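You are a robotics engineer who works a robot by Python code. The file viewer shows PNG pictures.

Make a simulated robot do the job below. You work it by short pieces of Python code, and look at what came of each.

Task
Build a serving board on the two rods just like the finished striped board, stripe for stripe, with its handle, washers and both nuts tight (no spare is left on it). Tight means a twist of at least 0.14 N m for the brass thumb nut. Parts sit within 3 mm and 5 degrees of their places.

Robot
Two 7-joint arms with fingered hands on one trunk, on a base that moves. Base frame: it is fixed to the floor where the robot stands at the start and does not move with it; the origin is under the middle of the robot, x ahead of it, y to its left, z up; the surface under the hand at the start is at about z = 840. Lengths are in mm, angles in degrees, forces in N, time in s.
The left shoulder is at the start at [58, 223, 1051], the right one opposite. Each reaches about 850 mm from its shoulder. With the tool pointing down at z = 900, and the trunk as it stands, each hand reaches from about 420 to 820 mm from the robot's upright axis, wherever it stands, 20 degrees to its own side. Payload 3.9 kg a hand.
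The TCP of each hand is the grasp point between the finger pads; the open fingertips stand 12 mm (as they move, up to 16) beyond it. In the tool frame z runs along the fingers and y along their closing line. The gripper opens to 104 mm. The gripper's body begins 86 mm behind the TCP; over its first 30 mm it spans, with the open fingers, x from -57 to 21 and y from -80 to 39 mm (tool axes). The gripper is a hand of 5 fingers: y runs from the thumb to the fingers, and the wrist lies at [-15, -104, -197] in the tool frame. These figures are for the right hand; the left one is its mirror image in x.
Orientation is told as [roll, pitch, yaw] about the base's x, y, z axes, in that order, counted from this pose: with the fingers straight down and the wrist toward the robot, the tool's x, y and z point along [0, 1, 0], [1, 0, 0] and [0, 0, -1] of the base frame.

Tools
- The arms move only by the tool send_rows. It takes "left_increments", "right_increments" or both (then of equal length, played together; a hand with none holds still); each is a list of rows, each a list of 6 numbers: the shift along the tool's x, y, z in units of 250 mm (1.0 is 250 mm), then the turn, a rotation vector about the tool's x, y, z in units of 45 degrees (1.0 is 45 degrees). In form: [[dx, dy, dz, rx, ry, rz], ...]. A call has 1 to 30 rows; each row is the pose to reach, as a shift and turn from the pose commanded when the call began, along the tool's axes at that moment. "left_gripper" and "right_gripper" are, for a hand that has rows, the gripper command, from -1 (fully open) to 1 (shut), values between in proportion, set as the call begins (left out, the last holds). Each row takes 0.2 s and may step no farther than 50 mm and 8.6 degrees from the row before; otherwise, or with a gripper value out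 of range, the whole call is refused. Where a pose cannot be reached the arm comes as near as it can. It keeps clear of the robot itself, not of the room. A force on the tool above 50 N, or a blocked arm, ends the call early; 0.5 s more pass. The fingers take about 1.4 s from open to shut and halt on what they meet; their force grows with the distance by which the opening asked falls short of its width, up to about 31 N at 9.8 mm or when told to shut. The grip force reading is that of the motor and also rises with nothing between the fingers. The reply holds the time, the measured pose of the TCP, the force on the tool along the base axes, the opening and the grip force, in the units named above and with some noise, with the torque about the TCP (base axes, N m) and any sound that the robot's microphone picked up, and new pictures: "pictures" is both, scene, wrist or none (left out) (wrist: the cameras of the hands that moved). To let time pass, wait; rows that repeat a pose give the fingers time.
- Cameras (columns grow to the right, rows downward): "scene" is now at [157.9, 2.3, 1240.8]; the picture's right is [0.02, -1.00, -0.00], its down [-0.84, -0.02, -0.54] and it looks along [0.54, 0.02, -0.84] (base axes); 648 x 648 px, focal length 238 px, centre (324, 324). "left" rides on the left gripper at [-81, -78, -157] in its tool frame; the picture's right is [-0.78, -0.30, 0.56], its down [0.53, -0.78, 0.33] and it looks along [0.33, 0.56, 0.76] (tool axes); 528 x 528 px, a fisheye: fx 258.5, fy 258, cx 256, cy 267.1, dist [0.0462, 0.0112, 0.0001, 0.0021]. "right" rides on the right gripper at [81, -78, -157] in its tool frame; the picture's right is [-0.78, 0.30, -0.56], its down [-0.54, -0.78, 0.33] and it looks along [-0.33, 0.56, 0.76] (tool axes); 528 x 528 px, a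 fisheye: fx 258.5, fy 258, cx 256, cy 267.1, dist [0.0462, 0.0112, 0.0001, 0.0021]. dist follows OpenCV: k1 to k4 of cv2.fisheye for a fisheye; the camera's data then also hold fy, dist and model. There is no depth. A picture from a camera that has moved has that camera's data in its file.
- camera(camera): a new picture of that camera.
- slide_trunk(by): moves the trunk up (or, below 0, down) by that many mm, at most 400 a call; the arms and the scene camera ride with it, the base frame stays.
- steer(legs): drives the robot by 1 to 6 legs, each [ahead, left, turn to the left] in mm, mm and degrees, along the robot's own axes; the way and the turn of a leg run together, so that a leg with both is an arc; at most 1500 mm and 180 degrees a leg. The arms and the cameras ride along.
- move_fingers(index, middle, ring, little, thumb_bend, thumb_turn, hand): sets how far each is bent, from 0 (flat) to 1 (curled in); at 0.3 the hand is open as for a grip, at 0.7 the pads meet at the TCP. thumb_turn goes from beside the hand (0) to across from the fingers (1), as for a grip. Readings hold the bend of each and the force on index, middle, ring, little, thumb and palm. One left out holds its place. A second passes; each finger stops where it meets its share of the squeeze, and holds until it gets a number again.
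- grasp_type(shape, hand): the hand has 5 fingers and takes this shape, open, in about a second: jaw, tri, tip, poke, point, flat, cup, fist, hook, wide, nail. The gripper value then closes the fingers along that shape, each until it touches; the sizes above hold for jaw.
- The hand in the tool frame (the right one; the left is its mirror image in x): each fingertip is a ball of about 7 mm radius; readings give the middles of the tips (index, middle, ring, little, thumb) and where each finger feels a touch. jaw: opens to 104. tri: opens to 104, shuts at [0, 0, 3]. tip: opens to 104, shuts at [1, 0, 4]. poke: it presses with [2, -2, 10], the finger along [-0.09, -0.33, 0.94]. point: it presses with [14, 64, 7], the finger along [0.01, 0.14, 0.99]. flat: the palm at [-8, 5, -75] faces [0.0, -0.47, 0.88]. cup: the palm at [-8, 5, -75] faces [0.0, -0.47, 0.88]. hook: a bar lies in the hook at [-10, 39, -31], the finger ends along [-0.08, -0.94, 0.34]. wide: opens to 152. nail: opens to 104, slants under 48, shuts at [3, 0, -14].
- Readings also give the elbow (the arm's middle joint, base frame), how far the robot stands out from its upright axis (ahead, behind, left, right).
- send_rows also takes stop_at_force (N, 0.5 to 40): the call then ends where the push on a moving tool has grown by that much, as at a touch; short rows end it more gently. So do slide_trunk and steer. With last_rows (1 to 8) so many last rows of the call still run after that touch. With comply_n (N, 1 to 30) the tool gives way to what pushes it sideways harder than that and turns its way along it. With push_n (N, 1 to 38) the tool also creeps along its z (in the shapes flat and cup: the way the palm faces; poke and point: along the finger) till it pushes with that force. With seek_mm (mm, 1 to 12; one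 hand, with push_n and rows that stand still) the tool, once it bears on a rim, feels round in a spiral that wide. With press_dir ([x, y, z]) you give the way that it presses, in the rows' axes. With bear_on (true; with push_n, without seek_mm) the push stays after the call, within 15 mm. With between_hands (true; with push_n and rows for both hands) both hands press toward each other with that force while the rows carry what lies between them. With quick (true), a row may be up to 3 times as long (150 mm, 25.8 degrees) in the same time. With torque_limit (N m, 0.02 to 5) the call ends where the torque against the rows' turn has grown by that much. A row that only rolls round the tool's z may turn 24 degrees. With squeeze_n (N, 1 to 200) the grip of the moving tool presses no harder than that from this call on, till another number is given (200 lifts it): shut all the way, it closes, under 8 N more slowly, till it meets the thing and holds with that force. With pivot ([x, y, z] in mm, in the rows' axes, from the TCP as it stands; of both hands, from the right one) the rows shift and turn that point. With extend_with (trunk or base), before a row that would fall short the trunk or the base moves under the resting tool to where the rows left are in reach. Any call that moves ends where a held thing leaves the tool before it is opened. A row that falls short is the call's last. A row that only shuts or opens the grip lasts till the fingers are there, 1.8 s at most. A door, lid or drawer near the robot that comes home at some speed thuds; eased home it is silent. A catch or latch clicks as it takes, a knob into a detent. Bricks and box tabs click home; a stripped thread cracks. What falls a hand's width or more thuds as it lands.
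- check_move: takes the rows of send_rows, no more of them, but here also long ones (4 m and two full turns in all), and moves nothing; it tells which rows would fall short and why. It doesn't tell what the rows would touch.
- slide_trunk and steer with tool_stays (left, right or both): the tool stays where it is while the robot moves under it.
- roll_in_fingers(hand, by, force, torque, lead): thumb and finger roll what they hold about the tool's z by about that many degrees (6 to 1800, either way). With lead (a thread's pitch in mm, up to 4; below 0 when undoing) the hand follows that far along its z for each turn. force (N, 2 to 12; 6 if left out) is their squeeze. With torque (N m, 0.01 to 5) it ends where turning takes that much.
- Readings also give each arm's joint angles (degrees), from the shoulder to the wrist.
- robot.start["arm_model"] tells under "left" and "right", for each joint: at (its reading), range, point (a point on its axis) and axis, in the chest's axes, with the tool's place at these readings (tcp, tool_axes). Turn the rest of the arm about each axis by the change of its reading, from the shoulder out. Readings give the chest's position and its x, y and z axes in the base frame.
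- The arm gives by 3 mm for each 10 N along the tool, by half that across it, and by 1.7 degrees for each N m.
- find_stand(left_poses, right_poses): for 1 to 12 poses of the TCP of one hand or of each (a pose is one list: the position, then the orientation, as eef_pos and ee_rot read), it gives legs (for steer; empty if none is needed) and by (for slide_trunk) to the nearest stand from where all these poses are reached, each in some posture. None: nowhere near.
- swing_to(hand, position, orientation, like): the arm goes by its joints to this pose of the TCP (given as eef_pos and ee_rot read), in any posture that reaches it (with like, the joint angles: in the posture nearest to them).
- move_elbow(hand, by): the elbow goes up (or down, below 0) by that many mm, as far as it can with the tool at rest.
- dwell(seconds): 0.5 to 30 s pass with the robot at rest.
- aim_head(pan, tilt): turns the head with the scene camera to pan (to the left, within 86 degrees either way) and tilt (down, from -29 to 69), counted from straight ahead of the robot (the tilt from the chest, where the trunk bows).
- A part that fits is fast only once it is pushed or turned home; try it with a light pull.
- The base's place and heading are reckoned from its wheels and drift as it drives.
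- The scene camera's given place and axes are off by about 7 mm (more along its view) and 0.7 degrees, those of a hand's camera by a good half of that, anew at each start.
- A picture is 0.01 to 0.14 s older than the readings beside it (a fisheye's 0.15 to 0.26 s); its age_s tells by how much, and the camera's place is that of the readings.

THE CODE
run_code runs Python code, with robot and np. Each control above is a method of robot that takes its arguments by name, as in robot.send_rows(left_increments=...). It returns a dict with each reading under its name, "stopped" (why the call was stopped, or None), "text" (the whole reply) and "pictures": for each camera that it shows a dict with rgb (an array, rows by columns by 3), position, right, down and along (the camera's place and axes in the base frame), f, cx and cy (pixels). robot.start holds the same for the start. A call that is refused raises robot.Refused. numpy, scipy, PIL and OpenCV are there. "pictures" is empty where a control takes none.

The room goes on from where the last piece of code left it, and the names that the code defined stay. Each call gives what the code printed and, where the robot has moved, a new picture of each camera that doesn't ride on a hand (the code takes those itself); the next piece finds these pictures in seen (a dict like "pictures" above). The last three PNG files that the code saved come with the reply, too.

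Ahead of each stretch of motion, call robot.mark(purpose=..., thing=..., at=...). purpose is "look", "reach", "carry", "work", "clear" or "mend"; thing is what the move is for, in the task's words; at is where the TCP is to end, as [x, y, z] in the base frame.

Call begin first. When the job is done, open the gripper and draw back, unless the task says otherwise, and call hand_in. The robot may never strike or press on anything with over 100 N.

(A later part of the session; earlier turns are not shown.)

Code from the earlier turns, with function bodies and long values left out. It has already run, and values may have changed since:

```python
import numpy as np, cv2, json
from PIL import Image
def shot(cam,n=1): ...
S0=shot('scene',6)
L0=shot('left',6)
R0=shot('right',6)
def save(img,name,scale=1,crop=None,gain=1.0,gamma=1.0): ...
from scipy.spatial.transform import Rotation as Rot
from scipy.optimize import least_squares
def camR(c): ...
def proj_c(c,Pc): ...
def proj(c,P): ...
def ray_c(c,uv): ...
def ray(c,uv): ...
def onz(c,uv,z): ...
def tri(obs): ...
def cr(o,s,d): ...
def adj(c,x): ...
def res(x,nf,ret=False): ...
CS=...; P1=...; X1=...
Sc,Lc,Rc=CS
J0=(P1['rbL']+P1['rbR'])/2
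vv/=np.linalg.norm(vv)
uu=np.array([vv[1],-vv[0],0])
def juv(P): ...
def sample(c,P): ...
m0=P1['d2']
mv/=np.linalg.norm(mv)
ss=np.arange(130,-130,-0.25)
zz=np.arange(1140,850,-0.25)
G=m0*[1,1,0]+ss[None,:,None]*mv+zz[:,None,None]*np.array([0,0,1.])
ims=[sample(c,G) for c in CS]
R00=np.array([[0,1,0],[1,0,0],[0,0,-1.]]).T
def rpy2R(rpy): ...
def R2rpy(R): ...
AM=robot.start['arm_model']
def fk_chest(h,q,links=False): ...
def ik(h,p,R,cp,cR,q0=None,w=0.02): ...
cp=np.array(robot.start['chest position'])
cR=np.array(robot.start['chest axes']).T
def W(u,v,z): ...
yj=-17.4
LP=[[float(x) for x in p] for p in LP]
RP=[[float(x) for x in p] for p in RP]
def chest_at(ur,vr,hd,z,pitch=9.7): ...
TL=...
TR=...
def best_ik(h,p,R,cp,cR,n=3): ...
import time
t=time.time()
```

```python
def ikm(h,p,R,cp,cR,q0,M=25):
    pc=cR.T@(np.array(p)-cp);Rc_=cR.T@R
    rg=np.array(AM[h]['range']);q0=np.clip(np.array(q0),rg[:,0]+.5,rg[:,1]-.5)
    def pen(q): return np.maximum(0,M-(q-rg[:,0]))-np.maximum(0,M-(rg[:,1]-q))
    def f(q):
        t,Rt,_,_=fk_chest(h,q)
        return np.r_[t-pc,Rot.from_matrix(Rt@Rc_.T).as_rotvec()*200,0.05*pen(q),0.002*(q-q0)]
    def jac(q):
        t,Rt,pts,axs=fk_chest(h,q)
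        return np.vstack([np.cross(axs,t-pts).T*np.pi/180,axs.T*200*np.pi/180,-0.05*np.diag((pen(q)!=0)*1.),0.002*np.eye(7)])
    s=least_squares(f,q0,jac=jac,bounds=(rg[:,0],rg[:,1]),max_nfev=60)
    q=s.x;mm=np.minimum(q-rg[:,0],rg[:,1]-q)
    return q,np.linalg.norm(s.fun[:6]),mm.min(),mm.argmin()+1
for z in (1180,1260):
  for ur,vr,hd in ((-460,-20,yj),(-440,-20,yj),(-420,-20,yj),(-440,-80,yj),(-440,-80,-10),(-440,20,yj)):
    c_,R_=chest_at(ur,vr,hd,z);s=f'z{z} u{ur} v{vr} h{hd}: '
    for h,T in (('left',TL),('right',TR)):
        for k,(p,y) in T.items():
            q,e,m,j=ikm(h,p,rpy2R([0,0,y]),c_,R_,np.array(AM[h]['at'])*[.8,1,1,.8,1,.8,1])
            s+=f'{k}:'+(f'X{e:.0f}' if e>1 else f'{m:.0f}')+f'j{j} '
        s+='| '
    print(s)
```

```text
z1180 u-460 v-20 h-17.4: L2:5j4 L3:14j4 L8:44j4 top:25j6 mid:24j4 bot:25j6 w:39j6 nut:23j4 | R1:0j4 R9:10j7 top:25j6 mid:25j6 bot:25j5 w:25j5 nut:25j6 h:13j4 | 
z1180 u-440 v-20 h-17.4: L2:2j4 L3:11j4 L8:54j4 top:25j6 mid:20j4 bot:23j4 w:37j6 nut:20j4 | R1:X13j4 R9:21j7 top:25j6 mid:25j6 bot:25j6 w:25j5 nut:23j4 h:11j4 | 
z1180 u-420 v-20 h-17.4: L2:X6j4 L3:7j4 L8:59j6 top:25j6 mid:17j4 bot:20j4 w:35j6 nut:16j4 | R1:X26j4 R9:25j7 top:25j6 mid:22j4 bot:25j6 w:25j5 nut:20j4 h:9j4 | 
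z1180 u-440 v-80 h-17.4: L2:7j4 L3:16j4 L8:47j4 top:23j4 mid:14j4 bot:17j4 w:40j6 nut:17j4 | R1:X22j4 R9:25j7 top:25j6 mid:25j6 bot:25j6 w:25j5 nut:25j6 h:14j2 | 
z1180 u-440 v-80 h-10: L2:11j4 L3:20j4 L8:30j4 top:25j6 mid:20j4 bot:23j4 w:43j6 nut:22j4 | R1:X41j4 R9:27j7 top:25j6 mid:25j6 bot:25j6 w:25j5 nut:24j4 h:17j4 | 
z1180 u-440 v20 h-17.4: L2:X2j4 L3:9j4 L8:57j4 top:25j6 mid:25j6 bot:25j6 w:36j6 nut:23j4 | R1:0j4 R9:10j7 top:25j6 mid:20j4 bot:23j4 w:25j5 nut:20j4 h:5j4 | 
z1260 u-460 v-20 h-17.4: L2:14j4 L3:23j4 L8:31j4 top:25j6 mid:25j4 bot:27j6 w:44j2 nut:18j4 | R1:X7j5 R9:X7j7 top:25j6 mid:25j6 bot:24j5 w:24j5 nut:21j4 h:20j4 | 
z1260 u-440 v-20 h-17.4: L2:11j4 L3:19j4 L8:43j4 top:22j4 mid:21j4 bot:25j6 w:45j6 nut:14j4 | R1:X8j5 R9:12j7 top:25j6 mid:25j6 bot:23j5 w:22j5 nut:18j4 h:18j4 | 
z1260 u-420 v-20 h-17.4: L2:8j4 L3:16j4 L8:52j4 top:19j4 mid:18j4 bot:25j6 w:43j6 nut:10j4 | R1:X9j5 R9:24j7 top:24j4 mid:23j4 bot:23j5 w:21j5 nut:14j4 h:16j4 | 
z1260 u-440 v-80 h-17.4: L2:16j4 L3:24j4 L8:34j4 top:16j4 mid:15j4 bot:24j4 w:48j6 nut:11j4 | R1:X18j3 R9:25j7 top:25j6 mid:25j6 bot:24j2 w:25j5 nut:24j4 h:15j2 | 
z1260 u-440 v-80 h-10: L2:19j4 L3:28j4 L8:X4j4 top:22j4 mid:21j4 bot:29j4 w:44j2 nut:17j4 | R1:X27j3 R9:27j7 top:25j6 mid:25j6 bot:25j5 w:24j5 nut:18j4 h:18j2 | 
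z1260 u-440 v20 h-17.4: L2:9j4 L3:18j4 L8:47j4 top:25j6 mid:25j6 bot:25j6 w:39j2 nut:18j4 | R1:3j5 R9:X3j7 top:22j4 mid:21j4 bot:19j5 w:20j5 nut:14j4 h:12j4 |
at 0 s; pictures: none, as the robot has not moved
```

```python
for n,uv in dict(w1=(75,315),w0=(2,380),leg=(20,510),leg2=(100,535)).items(): print(n,juv(onz(Sc,uv,0)))
for n,uv in dict(w1=(178,400),w0=(178,470),leg=(180,473),leg2=(250,493)).items(): print(n,juv(onz(Lc,uv,0)))
print('tbl2',juv(onz(Lc,(100,500),845)),juv(onz(Lc,(201,385),845)))
TL.pop('L2',None)
for z in (1180,1220,1250):
  for ur,vr,hd in ((-450,20,yj),(-450,50,yj),(-435,50,yj),(-450,20,-22),(-450,50,-22),(-470,0,-22)):
    c_,R_=chest_at(ur,vr,hd,z);s=f'z{z} u{ur} v{vr} h{hd}: '
    for h,T in (('left',TL),('right',TR)):
        for k,(p,y) in T.items():
            q,e,m,j=ikm(h,p-[0,0,8*(p[2]<900)],rpy2R([0,0,y]),c_,R_,np.array(AM[h]['at'])*[.8,1,1,.8,1,.8,1])
            s+=f'{k}:'+(f'X{e:.0f}' if e>1 else f'{m:.0f}')+f'j{j} '
        s+='| '
    print(s)
save(S0['rgb'],'a.png',2,gamma=0.55)
```

```text
w1 [  -2.1 1630.3    0. ]
w0 [-459.41 1626.29    0.  ]
leg [-824.26  981.88    0.  ]
leg2 [-774.98  605.12    0.  ]
w1 [-308.71 1597.15    0.  ]
w0 [-832.15 1614.14    0.  ]
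leg [-850.22 1593.43    0.  ]
leg2 [-855.26  992.96    0.  ]
tbl2 [-654.89 1048.18  845.  ] [-196.15  500.21  845.  ]
z1180 u-450 v20 h-17.4: L3:11j4 L8:52j4 top:25j6 mid:25j6 bot:25j6 w:38j6 nut:25j4 | R1:2j4 R9:4j7 top:25j6 mid:22j4 bot:25j5 w:25j5 nut:22j4 h:6j4 | 
z1180 u-450 v50 h-17.4: L3:11j4 L8:52j2 top:25j6 mid:25j6 bot:25j6 w:36j2 nut:25j6 | R1:5j4 R9:X5j7 top:25j6 mid:19j4 bot:22j4 w:24j5 nut:20j4 h:2j4 | 
z1180 u-435 v50 h-17.4: L3:8j4 L8:55j2 top:25j6 mid:25j6 bot:25j6 w:37j6 nut:25j6 | R1:3j4 R9:3j7 top:25j4 mid:16j4 bot:19j4 w:24j5 nut:17j4 h:0j4 | 
z1180 u-450 v20 h-22: L3:8j4 L8:59j4 top:25j6 mid:24j4 bot:25j6 w:35j6 nut:21j4 | R1:5j4 R9:X7j7 top:25j6 mid:25j6 bot:25j5 w:25j5 nut:25j6 h:9j4 | 
z1180 u-450 v50 h-22: L3:8j4 L8:59j6 top:25j6 mid:25j6 bot:25j6 w:36j6 nut:24j4 | R1:7j4 R9:X15j7 top:25j6 mid:23j4 bot:25j5 w:25j5 nut:23j4 h:5j4 | 
z1180 u-470 v0 h-22: L3:13j4 L8:49j4 top:25j6 mid:24j4 bot:25j6 w:38j6 nut:23j4 | R1:6j4 R9:X16j7 top:25j6 mid:25j6 bot:25j5 w:25j5 nut:25j6 h:15j4 | 
z1220 u-450 v20 h-17.4: L3:15j4 L8:47j4 top:25j6 mid:25j6 bot:25j6 w:39j2 nut:22j4 | R1:5j5 R9:X3j7 top:25j6 mid:22j4 bot:23j5 w:24j5 nut:18j4 h:10j4 | 
z1220 u-450 v50 h-17.4: L3:15j4 L8:48j4 top:25j6 mid:25j6 bot:25j6 w:35j2 nut:25j4 | R1:X1j5 R9:X11j7 top:24j4 mid:19j4 bot:21j5 w:22j5 nut:16j4 h:6j4 | 
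z1220 u-435 v50 h-17.4: L3:12j4 L8:53j2 top:25j6 mid:25j6 bot:25j6 w:36j2 nut:22j4 | R1:X2j5 R9:X2j7 top:21j4 mid:16j4 bot:21j5 w:21j5 nut:14j4 h:4j4 | 
z1220 u-450 v20 h-22: L3:13j4 L8:54j4 top:25j6 mid:24j4 bot:25j6 w:40j6 nut:18j4 | R1:6j5 R9:X13j7 top:25j6 mid:25j6 bot:24j5 w:24j5 nut:22j4 h:13j4 | 
z1220 u-450 v50 h-22: L3:12j4 L8:56j4 top:25j6 mid:25j6 bot:25j6 w:39j6 nut:21j4 | R1:8j5 R9:X21j7 top:25j6 mid:23j4 bot:23j5 w:24j5 nut:20j4 h:9j4 | 
z1220 u-470 v0 h-22: L3:17j4 L8:44j4 top:25j6 mid:24j4 bot:25j6 w:43j6 nut:20j4 | R1:5j5 R9:X23j7 top:25j6 mid:25j6 bot:25j5 w:25j5 nut:25j6 h:18j4 | 
z1250 u-450 v20 h-17.4: L3:19j4 L8:42j4 top:25j6 mid:25j6 bot:25j6 w:38j2 nut:20j4 | R1:3j5 R9:X8j7 top:25j4 mid:23j4 bot:21j5 w:22j5 nut:16j4 h:13j4 | 
z1250 u-450 v50 h-17.4: L3:18j4 L8:44j4 top:25j6 mid:25j6 bot:25j6 w:34j2 nut:23j4 | R1:8j5 R9:X16j7 top:22j4 mid:19j4 bot:18j5 w:20j5 nut:15j4 h:9j4 | 
z1250 u-435 v50 h-17.4: L3:16j4 L8:51j4 top:25j6 mid:25j6 bot:25j6 w:35j2 nut:20j4 | R1:8j5 R9:X7j7 top:19j4 mid:17j4 bot:17j5 w:18j5 nut:12j4 h:8j4 | 
z1250 u-450 v20 h-22: L3:16j4 L8:50j4 top:25j6 mid:24j4 bot:25j6 w:43j6 nut:16j4 | R1:2j5 R9:X19j7 top:25j6 mid:25j6 bot:23j5 w:24j5 nut:20j4 h:16j4 | 
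z1250 u-450 v50 h-22: L3:16j4 L8:52j4 top:25j6 mid:25j6 bot:25j6 w:40j2 nut:19j4 | R1:6j5 R9:X26j7 top:25j6 mid:23j4 bot:20j5 w:23j5 nut:18j4 h:12j4 | 
z1250 u-470 v0 h-22: L3:20j4 L8:38j4 top:25j6 mid:25j6 bot:25j6 w:46j2 nut:18j4 | R1:1j5 R9:X30j7 top:25j6 mid:25j6 bot:24j5 w:25j5 nut:25j6 h:20j5 |
at 0 s; pictures: a.png
```

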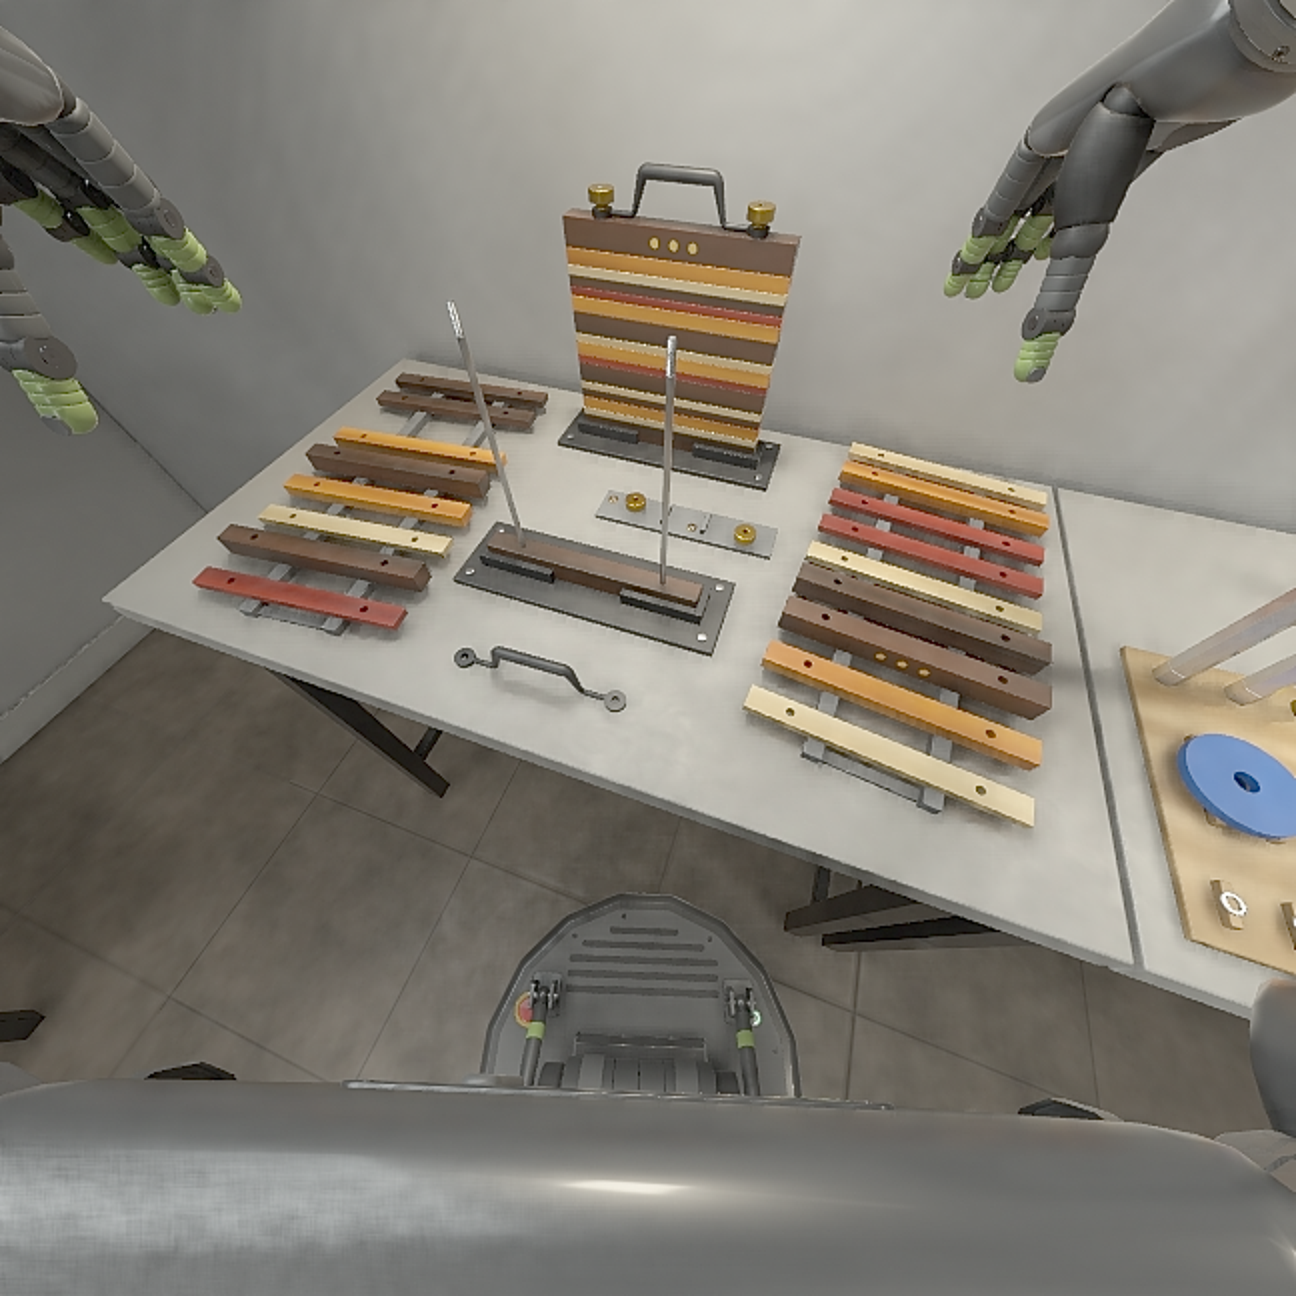

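```python
TR2=dict(TR);TR2['R1']=(W(-51,-312,862),-24)
TL['h']=(W(-129,3,885),yj)
for z in (1190,1220,1250):
  for ur,vr,hd in ((-440,-10,yj),(-425,-10,yj),(-440,-40,yj),(-440,0,-14),(-455,-30,-15)):
    c_,R_=chest_at(ur,vr,hd,z);s=f'z{z} u{ur} v{vr} h{hd}: '
    for h,T in (('left',TL),('right',TR2)):
        for k,(p,y) in T.items():
            q,e,m,j=ikm(h,p-[0,0,8*(p[2]<900)],rpy2R([0,0,y]),c_,R_,np.array(AM[h]['at'])*[.8,1,1,.8,1,.8,1])
            s+=f'{k}:'+(f'X{e:.0f}' if e>1 else f'{m:.0f}')+f'j{j} '
        s+='| '
    print(s)
for z in (1057,1150,1190,1220,1250):
    c_,R_=chest_at(-461,-209,0,z)
    print(z,ikm('right',np.array([313,-200,852]),rpy2R([0,0,-24]),c_,R_,np.array(AM['right']['at'])*[.8,1,1,.8,1,.8,1]))
```

```text
z1190 u-440 v-10 h-17.4: L3:12j4 L8:53j4 top:25j6 mid:22j4 bot:25j6 w:39j6 nut:20j4 h:7j4 | R1:8j4 R9:17j7 top:25j6 mid:24j4 bot:25j5 w:25j5 nut:21j4 h:11j4 | 
z1190 u-425 v-10 h-17.4: L3:9j4 L8:59j4 top:25j6 mid:19j4 bot:23j4 w:37j6 nut:17j4 h:5j4 | R1:5j4 R9:24j7 top:25j6 mid:22j4 bot:25j5 w:24j5 nut:19j4 h:9j4 | 
z1190 u-440 v-40 h-17.4: L3:14j4 L8:50j4 top:25j6 mid:18j4 bot:22j4 w:40j6 nut:18j4 h:2j4 | R1:6j4 R9:24j7 top:25j6 mid:25j6 bot:25j5 w:25j5 nut:24j4 h:15j4 | 
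z1190 u-440 v0 h-14: L3:14j4 L8:48j4 top:25j6 mid:25j6 bot:25j6 w:40j2 nut:23j4 h:10j4 | R1:6j4 R9:20j7 top:25j6 mid:20j4 bot:24j4 w:24j5 nut:18j4 h:7j4 | 
z1190 u-455 v-30 h-15: L3:17j4 L8:39j4 top:25j6 mid:24j4 bot:25j6 w:42j6 nut:23j4 h:7j4 | R1:8j4 R9:19j7 top:25j6 mid:25j6 bot:25j5 w:25j5 nut:24j4 h:14j4 | 
z1220 u-440 v-10 h-17.4: L3:15j4 L8:49j4 top:25j6 mid:22j4 bot:25j6 w:41j6 nut:17j4 h:9j4 | R1:6j5 R9:14j7 top:25j6 mid:24j4 bot:25j5 w:24j5 nut:19j4 h:13j4 | 
z1220 u-425 v-10 h-17.4: L3:13j4 L8:56j4 top:24j4 mid:19j4 bot:25j6 w:40j6 nut:14j4 h:8j4 | R1:4j5 R9:23j7 top:25j6 mid:22j4 bot:25j5 w:23j5 nut:16j4 h:12j4 | 
z1220 u-440 v-40 h-17.4: L3:17j4 L8:46j4 top:23j4 mid:18j4 bot:24j4 w:42j6 nut:15j4 h:5j4 | R1:3j5 R9:23j7 top:25j6 mid:25j6 bot:25j5 w:25j5 nut:22j4 h:18j4 | 
z1220 u-440 v0 h-14: L3:17j4 L8:44j4 top:25j6 mid:25j6 bot:25j6 w:39j2 nut:21j4 h:13j4 | R1:6j5 R9:18j7 top:25j4 mid:20j4 bot:24j5 w:22j5 nut:15j4 h:10j4 | 
z1220 u-455 v-30 h-15: L3:20j4 L8:34j4 top:25j6 mid:24j4 bot:25j6 w:43j2 nut:20j4 h:10j4 | R1:5j5 R9:16j7 top:25j6 mid:25j6 bot:25j5 w:24j5 nut:22j4 h:16j4 | 
z1250 u-440 v-10 h-17.4: L3:19j4 L8:44j4 top:24j4 mid:22j4 bot:25j6 w:44j2 nut:15j4 h:13j4 | R1:2j5 R9:9j7 top:25j6 mid:25j4 bot:23j5 w:22j5 nut:17j4 h:16j4 | 
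z1250 u-425 v-10 h-17.4: L3:16j4 L8:51j4 top:22j4 mid:20j4 bot:25j6 w:43j6 nut:13j4 h:10j6 | R1:1j5 R9:20j7 top:24j4 mid:22j4 bot:22j5 w:20j5 nut:14j4 h:15j4 | 
z1250 u-440 v-40 h-17.4: L3:20j4 L8:41j4 top:21j4 mid:19j4 bot:25j6 w:45j6 nut:13j4 h:9j4 | R1:X3j5 R9:18j7 top:25j6 mid:25j6 bot:25j5 w:24j5 nut:20j4 h:19j2 | 
z1250 u-440 v0 h-14: L3:20j4 L8:38j4 top:25j6 mid:25j6 bot:25j6 w:38j2 nut:19j4 h:16j4 | R1:3j5 R9:14j7 top:23j4 mid:21j4 bot:22j5 w:20j5 nut:13j4 h:13j4 | 
z1250 u-455 v-30 h-15: L3:24j4 L8:26j4 top:25j6 mid:24j4 bot:27j6 w:42j2 nut:19j4 h:13j4 | R1:0j5 R9:9j7 top:25j6 mid:25j6 bot:24j5 w:23j5 nut:20j4 h:20j4 | 
1057 (array([ 116.  ,   44.93, -103.61,  144.  , -105.55,  101.86,  -58.29]), np.float64(50.814996492506644), np.float64(2.842170943040401e-14), np.int64(4))
1150 (array([ 103.69,   39.78, -122.24,  144.  , -133.04,   97.95,  -45.78]), np.float64(38.142717904654184), np.float64(2.842170943040401e-14), np.int64(4))
1190 (array([  94.01,   41.69, -125.83,  144.  , -148.81,   99.47,  -44.04]), np.float64(21.560612237235784), np.float64(2.842170943040401e-14), np.int64(4))
1220 (array([  89.8 ,   43.1 , -130.25,  144.  , -159.05,   98.57,  -42.18]), np.float64(4.3045107568451435), np.float64(2.842170943040401e-14), np.int64(4))
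1250 (array([  86.42,   42.13, -132.92,  140.51, -164.  ,   96.62,  -40.53]), np.float64(0.049262232314164905), np.float64(2.842170943040401e-14), np.int64(5))
at 0 s; pictures: none, as the robot has not moved
```

```python
st=dict(robot.start)
LOG=[]
def upd(r,show=True):
    global st
    st={k:v for k,v in r.items() if k!='pictures'};LOG.append(st)
    if show: brief()
    return r
def brief(hs=('left','right')):
    print('t',st.get('time'),'stopped:',st.get('stopped'),'chest',st.get('chest position'))
    for h in hs:
        print(' ',h,st[h+'_eef_pos'],st[h+'_ee_rot'],'F',st[h+'_wrist_force'],'T',st[h+'_torque'],'w',st[h+'_gripper_width'],'g',st[h+'_gripper_force'],'q',st[h+'_joint angles'])
def shot(cam,n=1):
    ps=[robot.camera(camera=cam)['pictures'][cam] for i in range(n)]
    p=dict(ps[-1]); p['rgb']=np.mean([q['rgb'].astype(np.float32) for q in ps],0)
    for k in ('position','right','down','along'): p[k]=np.mean([q[k] for q in ps],0)
    p['sd']=np.std([q['position'] for q in ps],0);p['cam']=cam
    return p
robot.mark(purpose='reach',thing='first cream strip',at=[313,-200,866])
r=upd(robot.slide_trunk(by=145));print(r['text'])
S1,L1,R1=shot('scene',4),shot('left',4),shot('right',4)
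print(S1['sd'],L1['sd'],R1['sd'])
x,y,hd=st['robot x, y, heading']
tg=W(-485,0,0);th=np.radians(-17.4-hd)
d=Rot.from_euler('z',-hd,degrees=True).apply([tg[0]-x,tg[1]-y,0])[:2]
M=np.array([[np.sin(th),-(1-np.cos(th))],[1-np.cos(th),np.sin(th)]])/th
leg=list(np.linalg.solve(M,d))+[np.degrees(th)];print(leg)
r=upd(robot.steer(legs=[[float(v) for v in leg]]));print(r['text'])
S2,L2,R2=shot('scene',6),shot('left',6),shot('right',6)
save(L2['rgb'],'a.png',2);save(R2['rgb'],'b.png',2)
```

```text
t 2.4 stopped: None chest [-23.7, -0.8, 1206.0]
  left [404.8, 248.6, 1277.0] [0.0, -0.1, 0.1] F [0.5, 0.1, -0.2] T [0.01, 0.0, -0.01] w 103.5 g 0.1 q [103.1, 51.0, -48.6, 110.4, 81.7, -115.0, 51.9]
  right [513.1, -222.5, 1251.1] [-0.2, 0.0, 0.0] F [0.2, 0.3, -0.5] T [0.01, 0.02, -0.01] w 103.6 g 0.1 q [103.6, 42.8, -61.6, 93.6, -107.5, 101.7, -135.5]
time: 2.4
left_eef_pos: [404.8, 248.6, 1277.0]
left_ee_rot: [0.0, -0.1, 0.1]
left_wrist_force: [0.5, 0.1, -0.2]
left_torque: [0.01, 0.0, -0.01]
left_gripper_width: 103.5
left_gripper_force: 0.1
left_shape: jaw
left_bend: [0.3, 0.3, 0.3, 0.3, 0.3, 0.97]
left_finger forces: [0.0, 0.0, 0.1, 0.0, 0.0, 0.1]
left_fingertips: [[-5.8, 57.4, 3.1], [11.2, 59.0, 3.8], [28.6, 60.3, 0.2], [42.5, 56.1, -18.6], [-0.3, -59.5, 1.7]]
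left_joint angles: [103.1, 51.0, -48.6, 110.4, 81.7, -115.0, 51.9]
left_elbow: [226.5, 467.4, 1262.1]
right_eef_pos: [513.1, -222.5, 1251.1]
right_ee_rot: [-0.2, 0.0, 0.0]
right_wrist_force: [0.2, 0.3, -0.5]
right_torque: [0.01, 0.02, -0.01]
right_gripper_width: 103.6
right_gripper_force: 0.1
right_shape: jaw
right_bend: [0.3, 0.3, 0.3, 0.3, 0.3, 0.97]
right_finger forces: [0.0, 0.1, 0.1, 0.0, 0.1, 0.0]
right_fingertips: [[5.9, 58.0, 3.7], [-10.4, 59.7, 4.1], [-28.0, 58.9, -0.5], [-43.5, 56.6, -19.5], [0.1, -59.2, 1.8]]
right_joint angles: [103.6, 42.8, -61.6, 93.6, -107.5, 101.7, -135.5]
right_elbow: [259.9, -431.5, 1267.7]
trunk travel left (down, up): [-320.0, 71.0]
robot x, y, heading: [-3.0, 2.6, 0.2]
stands out: [589.0, 355.0, 548.0, 511.0]
chest position: [-23.7, -0.8, 1206.0]
chest axes: [[0.9998, 0.0, -0.0213], [0.0, 1.0, -0.0001], [0.0213, 0.0001, 0.9998]]
head pan, tilt: [1.4, 47.4]
[0. 0. 0.] [0. 0. 0.] [0. 0. 0.]
[np.float64(12.034931379483776), np.float64(209.1028182202359), np.float64(-17.599999999999998)]
t 4.7 stopped: None chest [22.3, 214.4, 1205.8]
  left [506.2, 321.8, 1278.4] [0.0, -0.2, -17.5] F [0.4, 0.6, 0.0] T [-0.01, 0.02, 0.01] w 103.5 g 0.1 q [103.1, 51.0, -48.5, 110.4, 81.8, -115.0, 51.9]
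  right [466.4, -160.8, 1252.2] [-0.1, -0.2, -17.6] F [-0.1, -0.3, -0.2] T [-0.03, -0.01, 0.03] w 103.6 g 0.2 q [103.6, 42.7, -61.5, 93.6, -107.5, 101.7, -135.5]
time: 4.7
left_eef_pos: [506.2, 321.8, 1278.4]
left_ee_rot: [0.0, -0.2, -17.5]
left_wrist_force: [0.4, 0.6, 0.0]
left_torque: [-0.01, 0.02, 0.01]
left_gripper_width: 103.5
left_gripper_force: 0.1
left_shape: jaw
left_bend: [0.3, 0.3, 0.3, 0.3, 0.3, 0.97]
left_finger forces: [0.0, 0.0, 0.1, 0.1, 0.0, 0.0]
left_fingertips: [[-5.8, 57.4, 3.1], [11.2, 59.0, 3.8], [28.6, 60.3, 0.2], [42.5, 56.1, -18.6], [-0.3, -59.5, 1.7]]
left_joint angles: [103.1, 51.0, -48.5, 110.4, 81.8, -115.0, 51.9]
left_elbow: [401.5, 580.8, 1264.3]
right_eef_pos: [466.4, -160.8, 1252.2]
right_ee_rot: [-0.1, -0.2, -17.6]
right_wrist_force: [-0.1, -0.3, -0.2]
right_torque: [-0.03, -0.01, 0.03]
right_gripper_width: 103.6
right_gripper_force: 0.2
right_shape: jaw
right_bend: [0.3, 0.3, 0.3, 0.3, 0.3, 0.97]
right_finger forces: [0.0, 0.0, 0.0, 0.0, 0.0, 0.0]
right_fingertips: [[5.9, 58.0, 3.7], [-10.4, 59.7, 4.1], [-28.0, 58.9, -0.5], [-43.5, 56.6, -19.5], [0.1, -59.2, 1.8]]
right_joint angles: [103.6, 42.7, -61.5, 93.6, -107.5, 101.7, -135.5]
right_elbow: [157.7, -285.9, 1266.1]
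trunk travel left (down, up): [-320.0, 71.0]
robot x, y, heading: [43.1, 207.3, -17.8]
stands out: [589.0, 355.0, 548.0, 511.0]
chest position: [22.3, 214.4, 1205.8]
chest axes: [[0.953, -0.3023, -0.0212], [0.3024, 0.9532, -0.0005], [0.0203, -0.006, 0.9998]]
head pan, tilt: [1.4, 47.4]
at 5 s; pictures: scene, a.png, b.png
```

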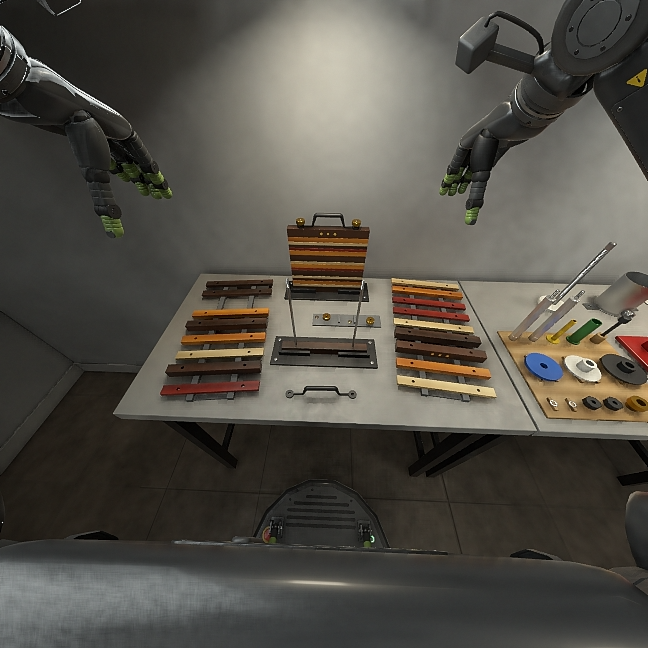

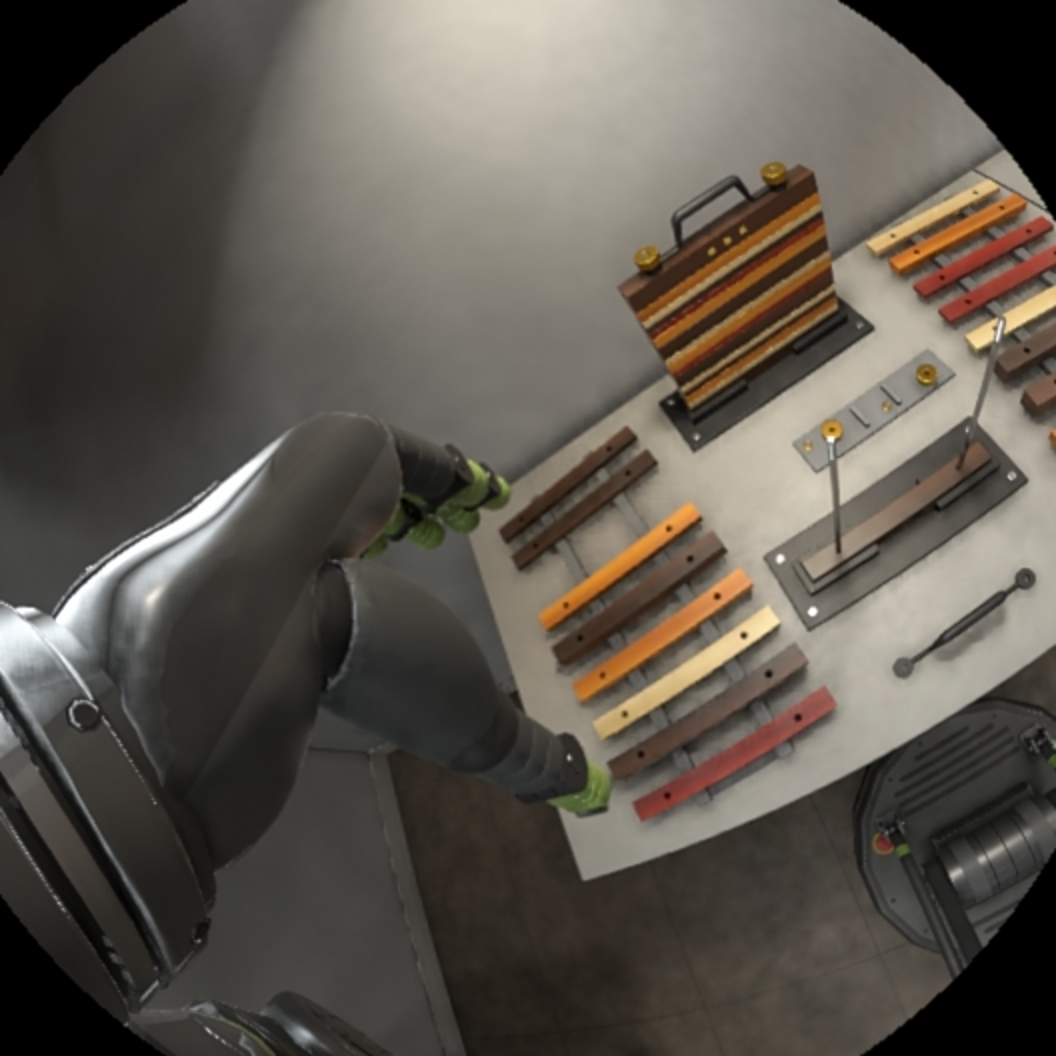

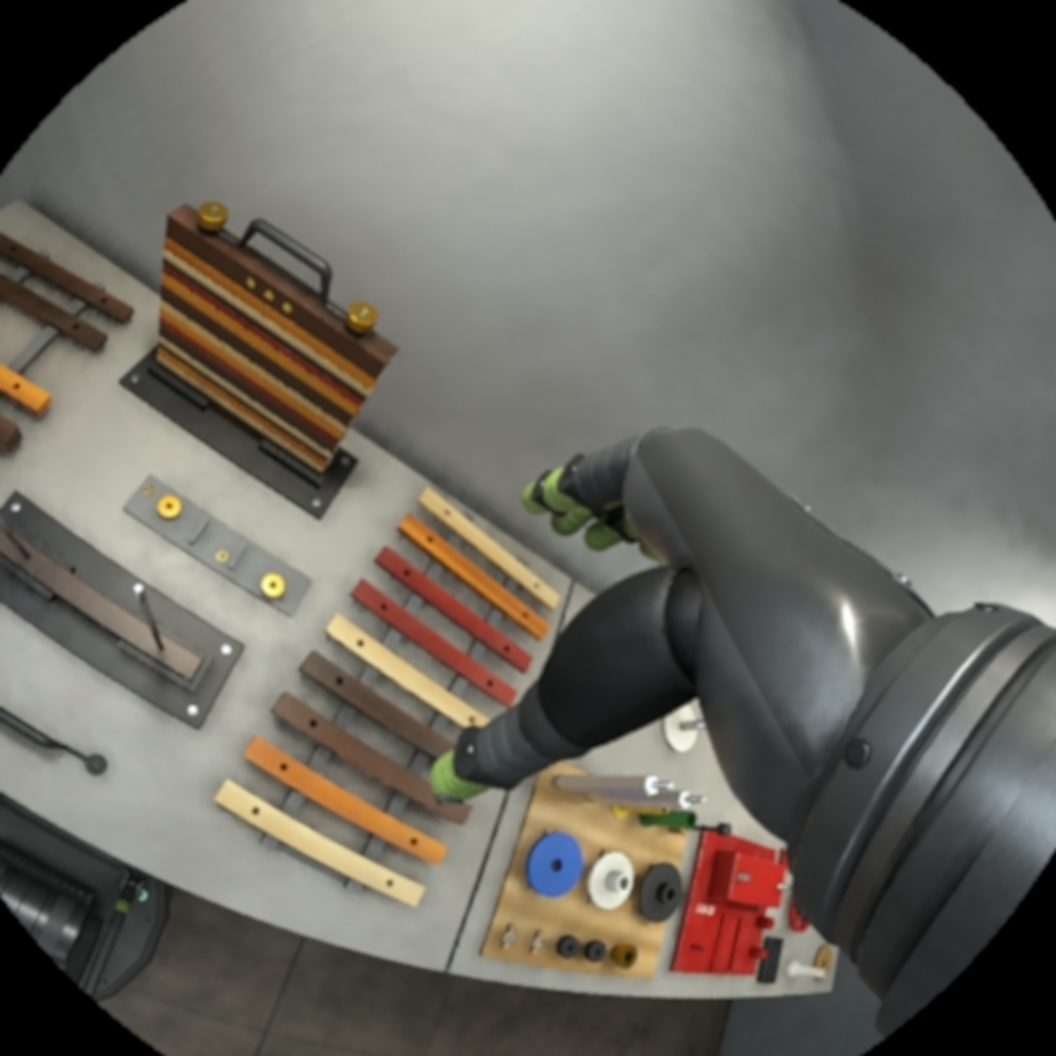

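```python
print({k:v for k,v in S2.items() if k!='rgb'})
def patch(c,P,half,res=0.25,ax=None):
    g=np.arange(-half,half+1e-6,res)
    a,b=(uu,vv) if ax is None else ax
    G=P+(-g[:,None,None])*a+(-g[None,:,None])*b
    return sample(c,G),G
def finddisc(c,P,r=3.8,search=5,dark=True,ax=None,ring=2.2):
    res=0.25
    uv=proj(c,P)[0];H=c['rgb'].shape[0]
    if not(6<uv[0]<H-6 and 6<uv[1]<H-6): return None,0
    im,G=patch(c,P,search+r+ring,res,ax);g=im.sum(2).astype(np.float32)
    n=int((r+ring)/res);yy,xx=np.mgrid[-n:n+1,-n:n+1]*res;rr=np.hypot(xx,yy)
    T=np.clip((rr-r)/1.5+.5,0,1).astype(np.float32)
    if not dark:T=1-T
    m=cv2.matchTemplate(g,T,cv2.TM_CCOEFF_NORMED)
    m2=cv2.matchTemplate(g,T,cv2.TM_CCOEFF)
    i,j=np.unravel_index(np.argmax(np.clip(m,0,1)**2*m2),m.shape)
    if i in(0,m.shape[0]-1) or j in (0,m.shape[1]-1): return None,0
    k=np.clip(m,0,1)**2*m2
    di=(k[i-1,j]-k[i+1,j])/(2*(k[i-1,j]-2*k[i,j]+k[i+1,j]));dj=(k[i,j-1]-k[i,j+1])/(2*(k[i,j-1]-2*k[i,j]+k[i,j+1]))
    Q=G[i+n,j+n]+di*(G[1,0]-G[0,0])+dj*(G[0,1]-G[0,0])
    return proj(c,Q)[0],m[i,j]
PT=dict(P1)
hv=lambda a,b:(P1[a]-P1[b])*[1,1,0]
for k in ('L1','L2','L5','L6'): PT[k+'a']=P1[k+'b']+hv('L4a','L4b')
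for k in ('R5','R6','R7','R8','R9'): PT[k+'b']=P1[k+'a']+hv('R3b','R3a')
MT={'scene':X1[0,:6].copy(),'left':X1[1,:6].copy(),'right':X1[2,:6].copy()}
for c,n in ((S0,'scene'),(L0,'left'),(R0,'right')): c['cam']=n
VIEWS=[]
for c,s_ in ((S0,0),(L0,0),(R0,0),(S1,0),(L1,0),(R1,0),(S2,1),(L2,1),(R2,1)):
    VIEWS.append(dict(c=c,stand=s_,obs={},e=np.zeros(6)))
BE={0:np.zeros(3),1:np.zeros(3)}
PIV=np.array([43.,207,0])
def cal(c,stand=None,e=None,MT_=None,BE_=None):
    MT_=MT_ or MT;BE_=BE_ or BE
    c2=adj(c,MT_[c['cam']]+(0 if e is None else e))
    if stand is not None:
        b=BE_[stand];Rz=Rot.from_euler('z',b[2],degrees=True).as_matrix()
        c2['position']=Rz@(c2['position']-PIV)+PIV+[b[0],b[1],0]
        for k in('right','down','along'):c2[k]=Rz@c2[k]
    return c2
mnv=np.array([mv[1],-mv[0],0])
def ftype(k):
    if k[0] in 'LR': return dict(r=3.8,dark=True)
    if k[0]=='s' or k in('mNL','mNR'): return dict(r=4.5,dark=False)
    if k[0]=='d': return dict(r=4,dark=False,ax=(np.array([0,0,1.]),mv))
    if k in('nL','nR'): return dict(r=2.8,dark=True)
    return None
def detect(v,search=5,thr=0.75,names=None):
    c=cal(v['c'],v['stand'],v['e']);v['obs']={k:u for k,u in v['obs'].items() if ftype(k) is None}
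    for k,P in PT.items():
        if names is not None and k not in names: continue
        ft=ftype(k)
        if ft is None: continue
        uv,sc=finddisc(c,P,search=search,**ft)
        if uv is not None and sc>thr: v['obs'][k]=uv
def overlay(v,name,scale=2,crop=None):
    c=cal(v['c'],v['stand'],v['e']);im=cv2.resize(np.clip(c['rgb'],0,255).astype(np.uint8),None,fx=scale,fy=scale,interpolation=cv2.INTER_CUBIC)
    for k,P in PT.items():
        u=proj(c,P)[0]*scale-.5
        if np.all(abs(u)<5000): cv2.circle(im,(int(round(u[0])),int(round(u[1]))),2,(0,255,255),-1)
    for k,u in v['obs'].items(): cv2.circle(im,(int(round(u[0]*scale-.5)),int(round(u[1]*scale-.5))),7,(255,0,255),1)
    if crop: im=im[crop[1]*scale:crop[3]*scale,crop[0]*scale:crop[2]*scale]
    Image.fromarray(im).save(name)
for v in VIEWS: detect(v,7);print(len(v['obs']),end=' ')
overlay(VIEWS[6],'a.png',4,(140,200,510,420));overlay(VIEWS[7],'b.png',4,(230,60,528,430));overlay(VIEWS[8],'c.png',4,(0,90,300,470))
```

```text
{'position': array([ 127.2,  182.9, 1408.1]), 'right': array([-0.28, -0.96, -0.  ]), 'down': array([-0.72,  0.21, -0.66]), 'along': array([ 0.63, -0.18, -0.75]), 'f': 237.7, 'cx': 324.0, 'cy': 324.0, 'age_s': 0.046, 'sd': array([0., 0., 0.]), 'cam': 'scene'}
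41 28 27 43 33 34 40 35 28
at 5 s; pictures: a.png, b.png, c.png
```

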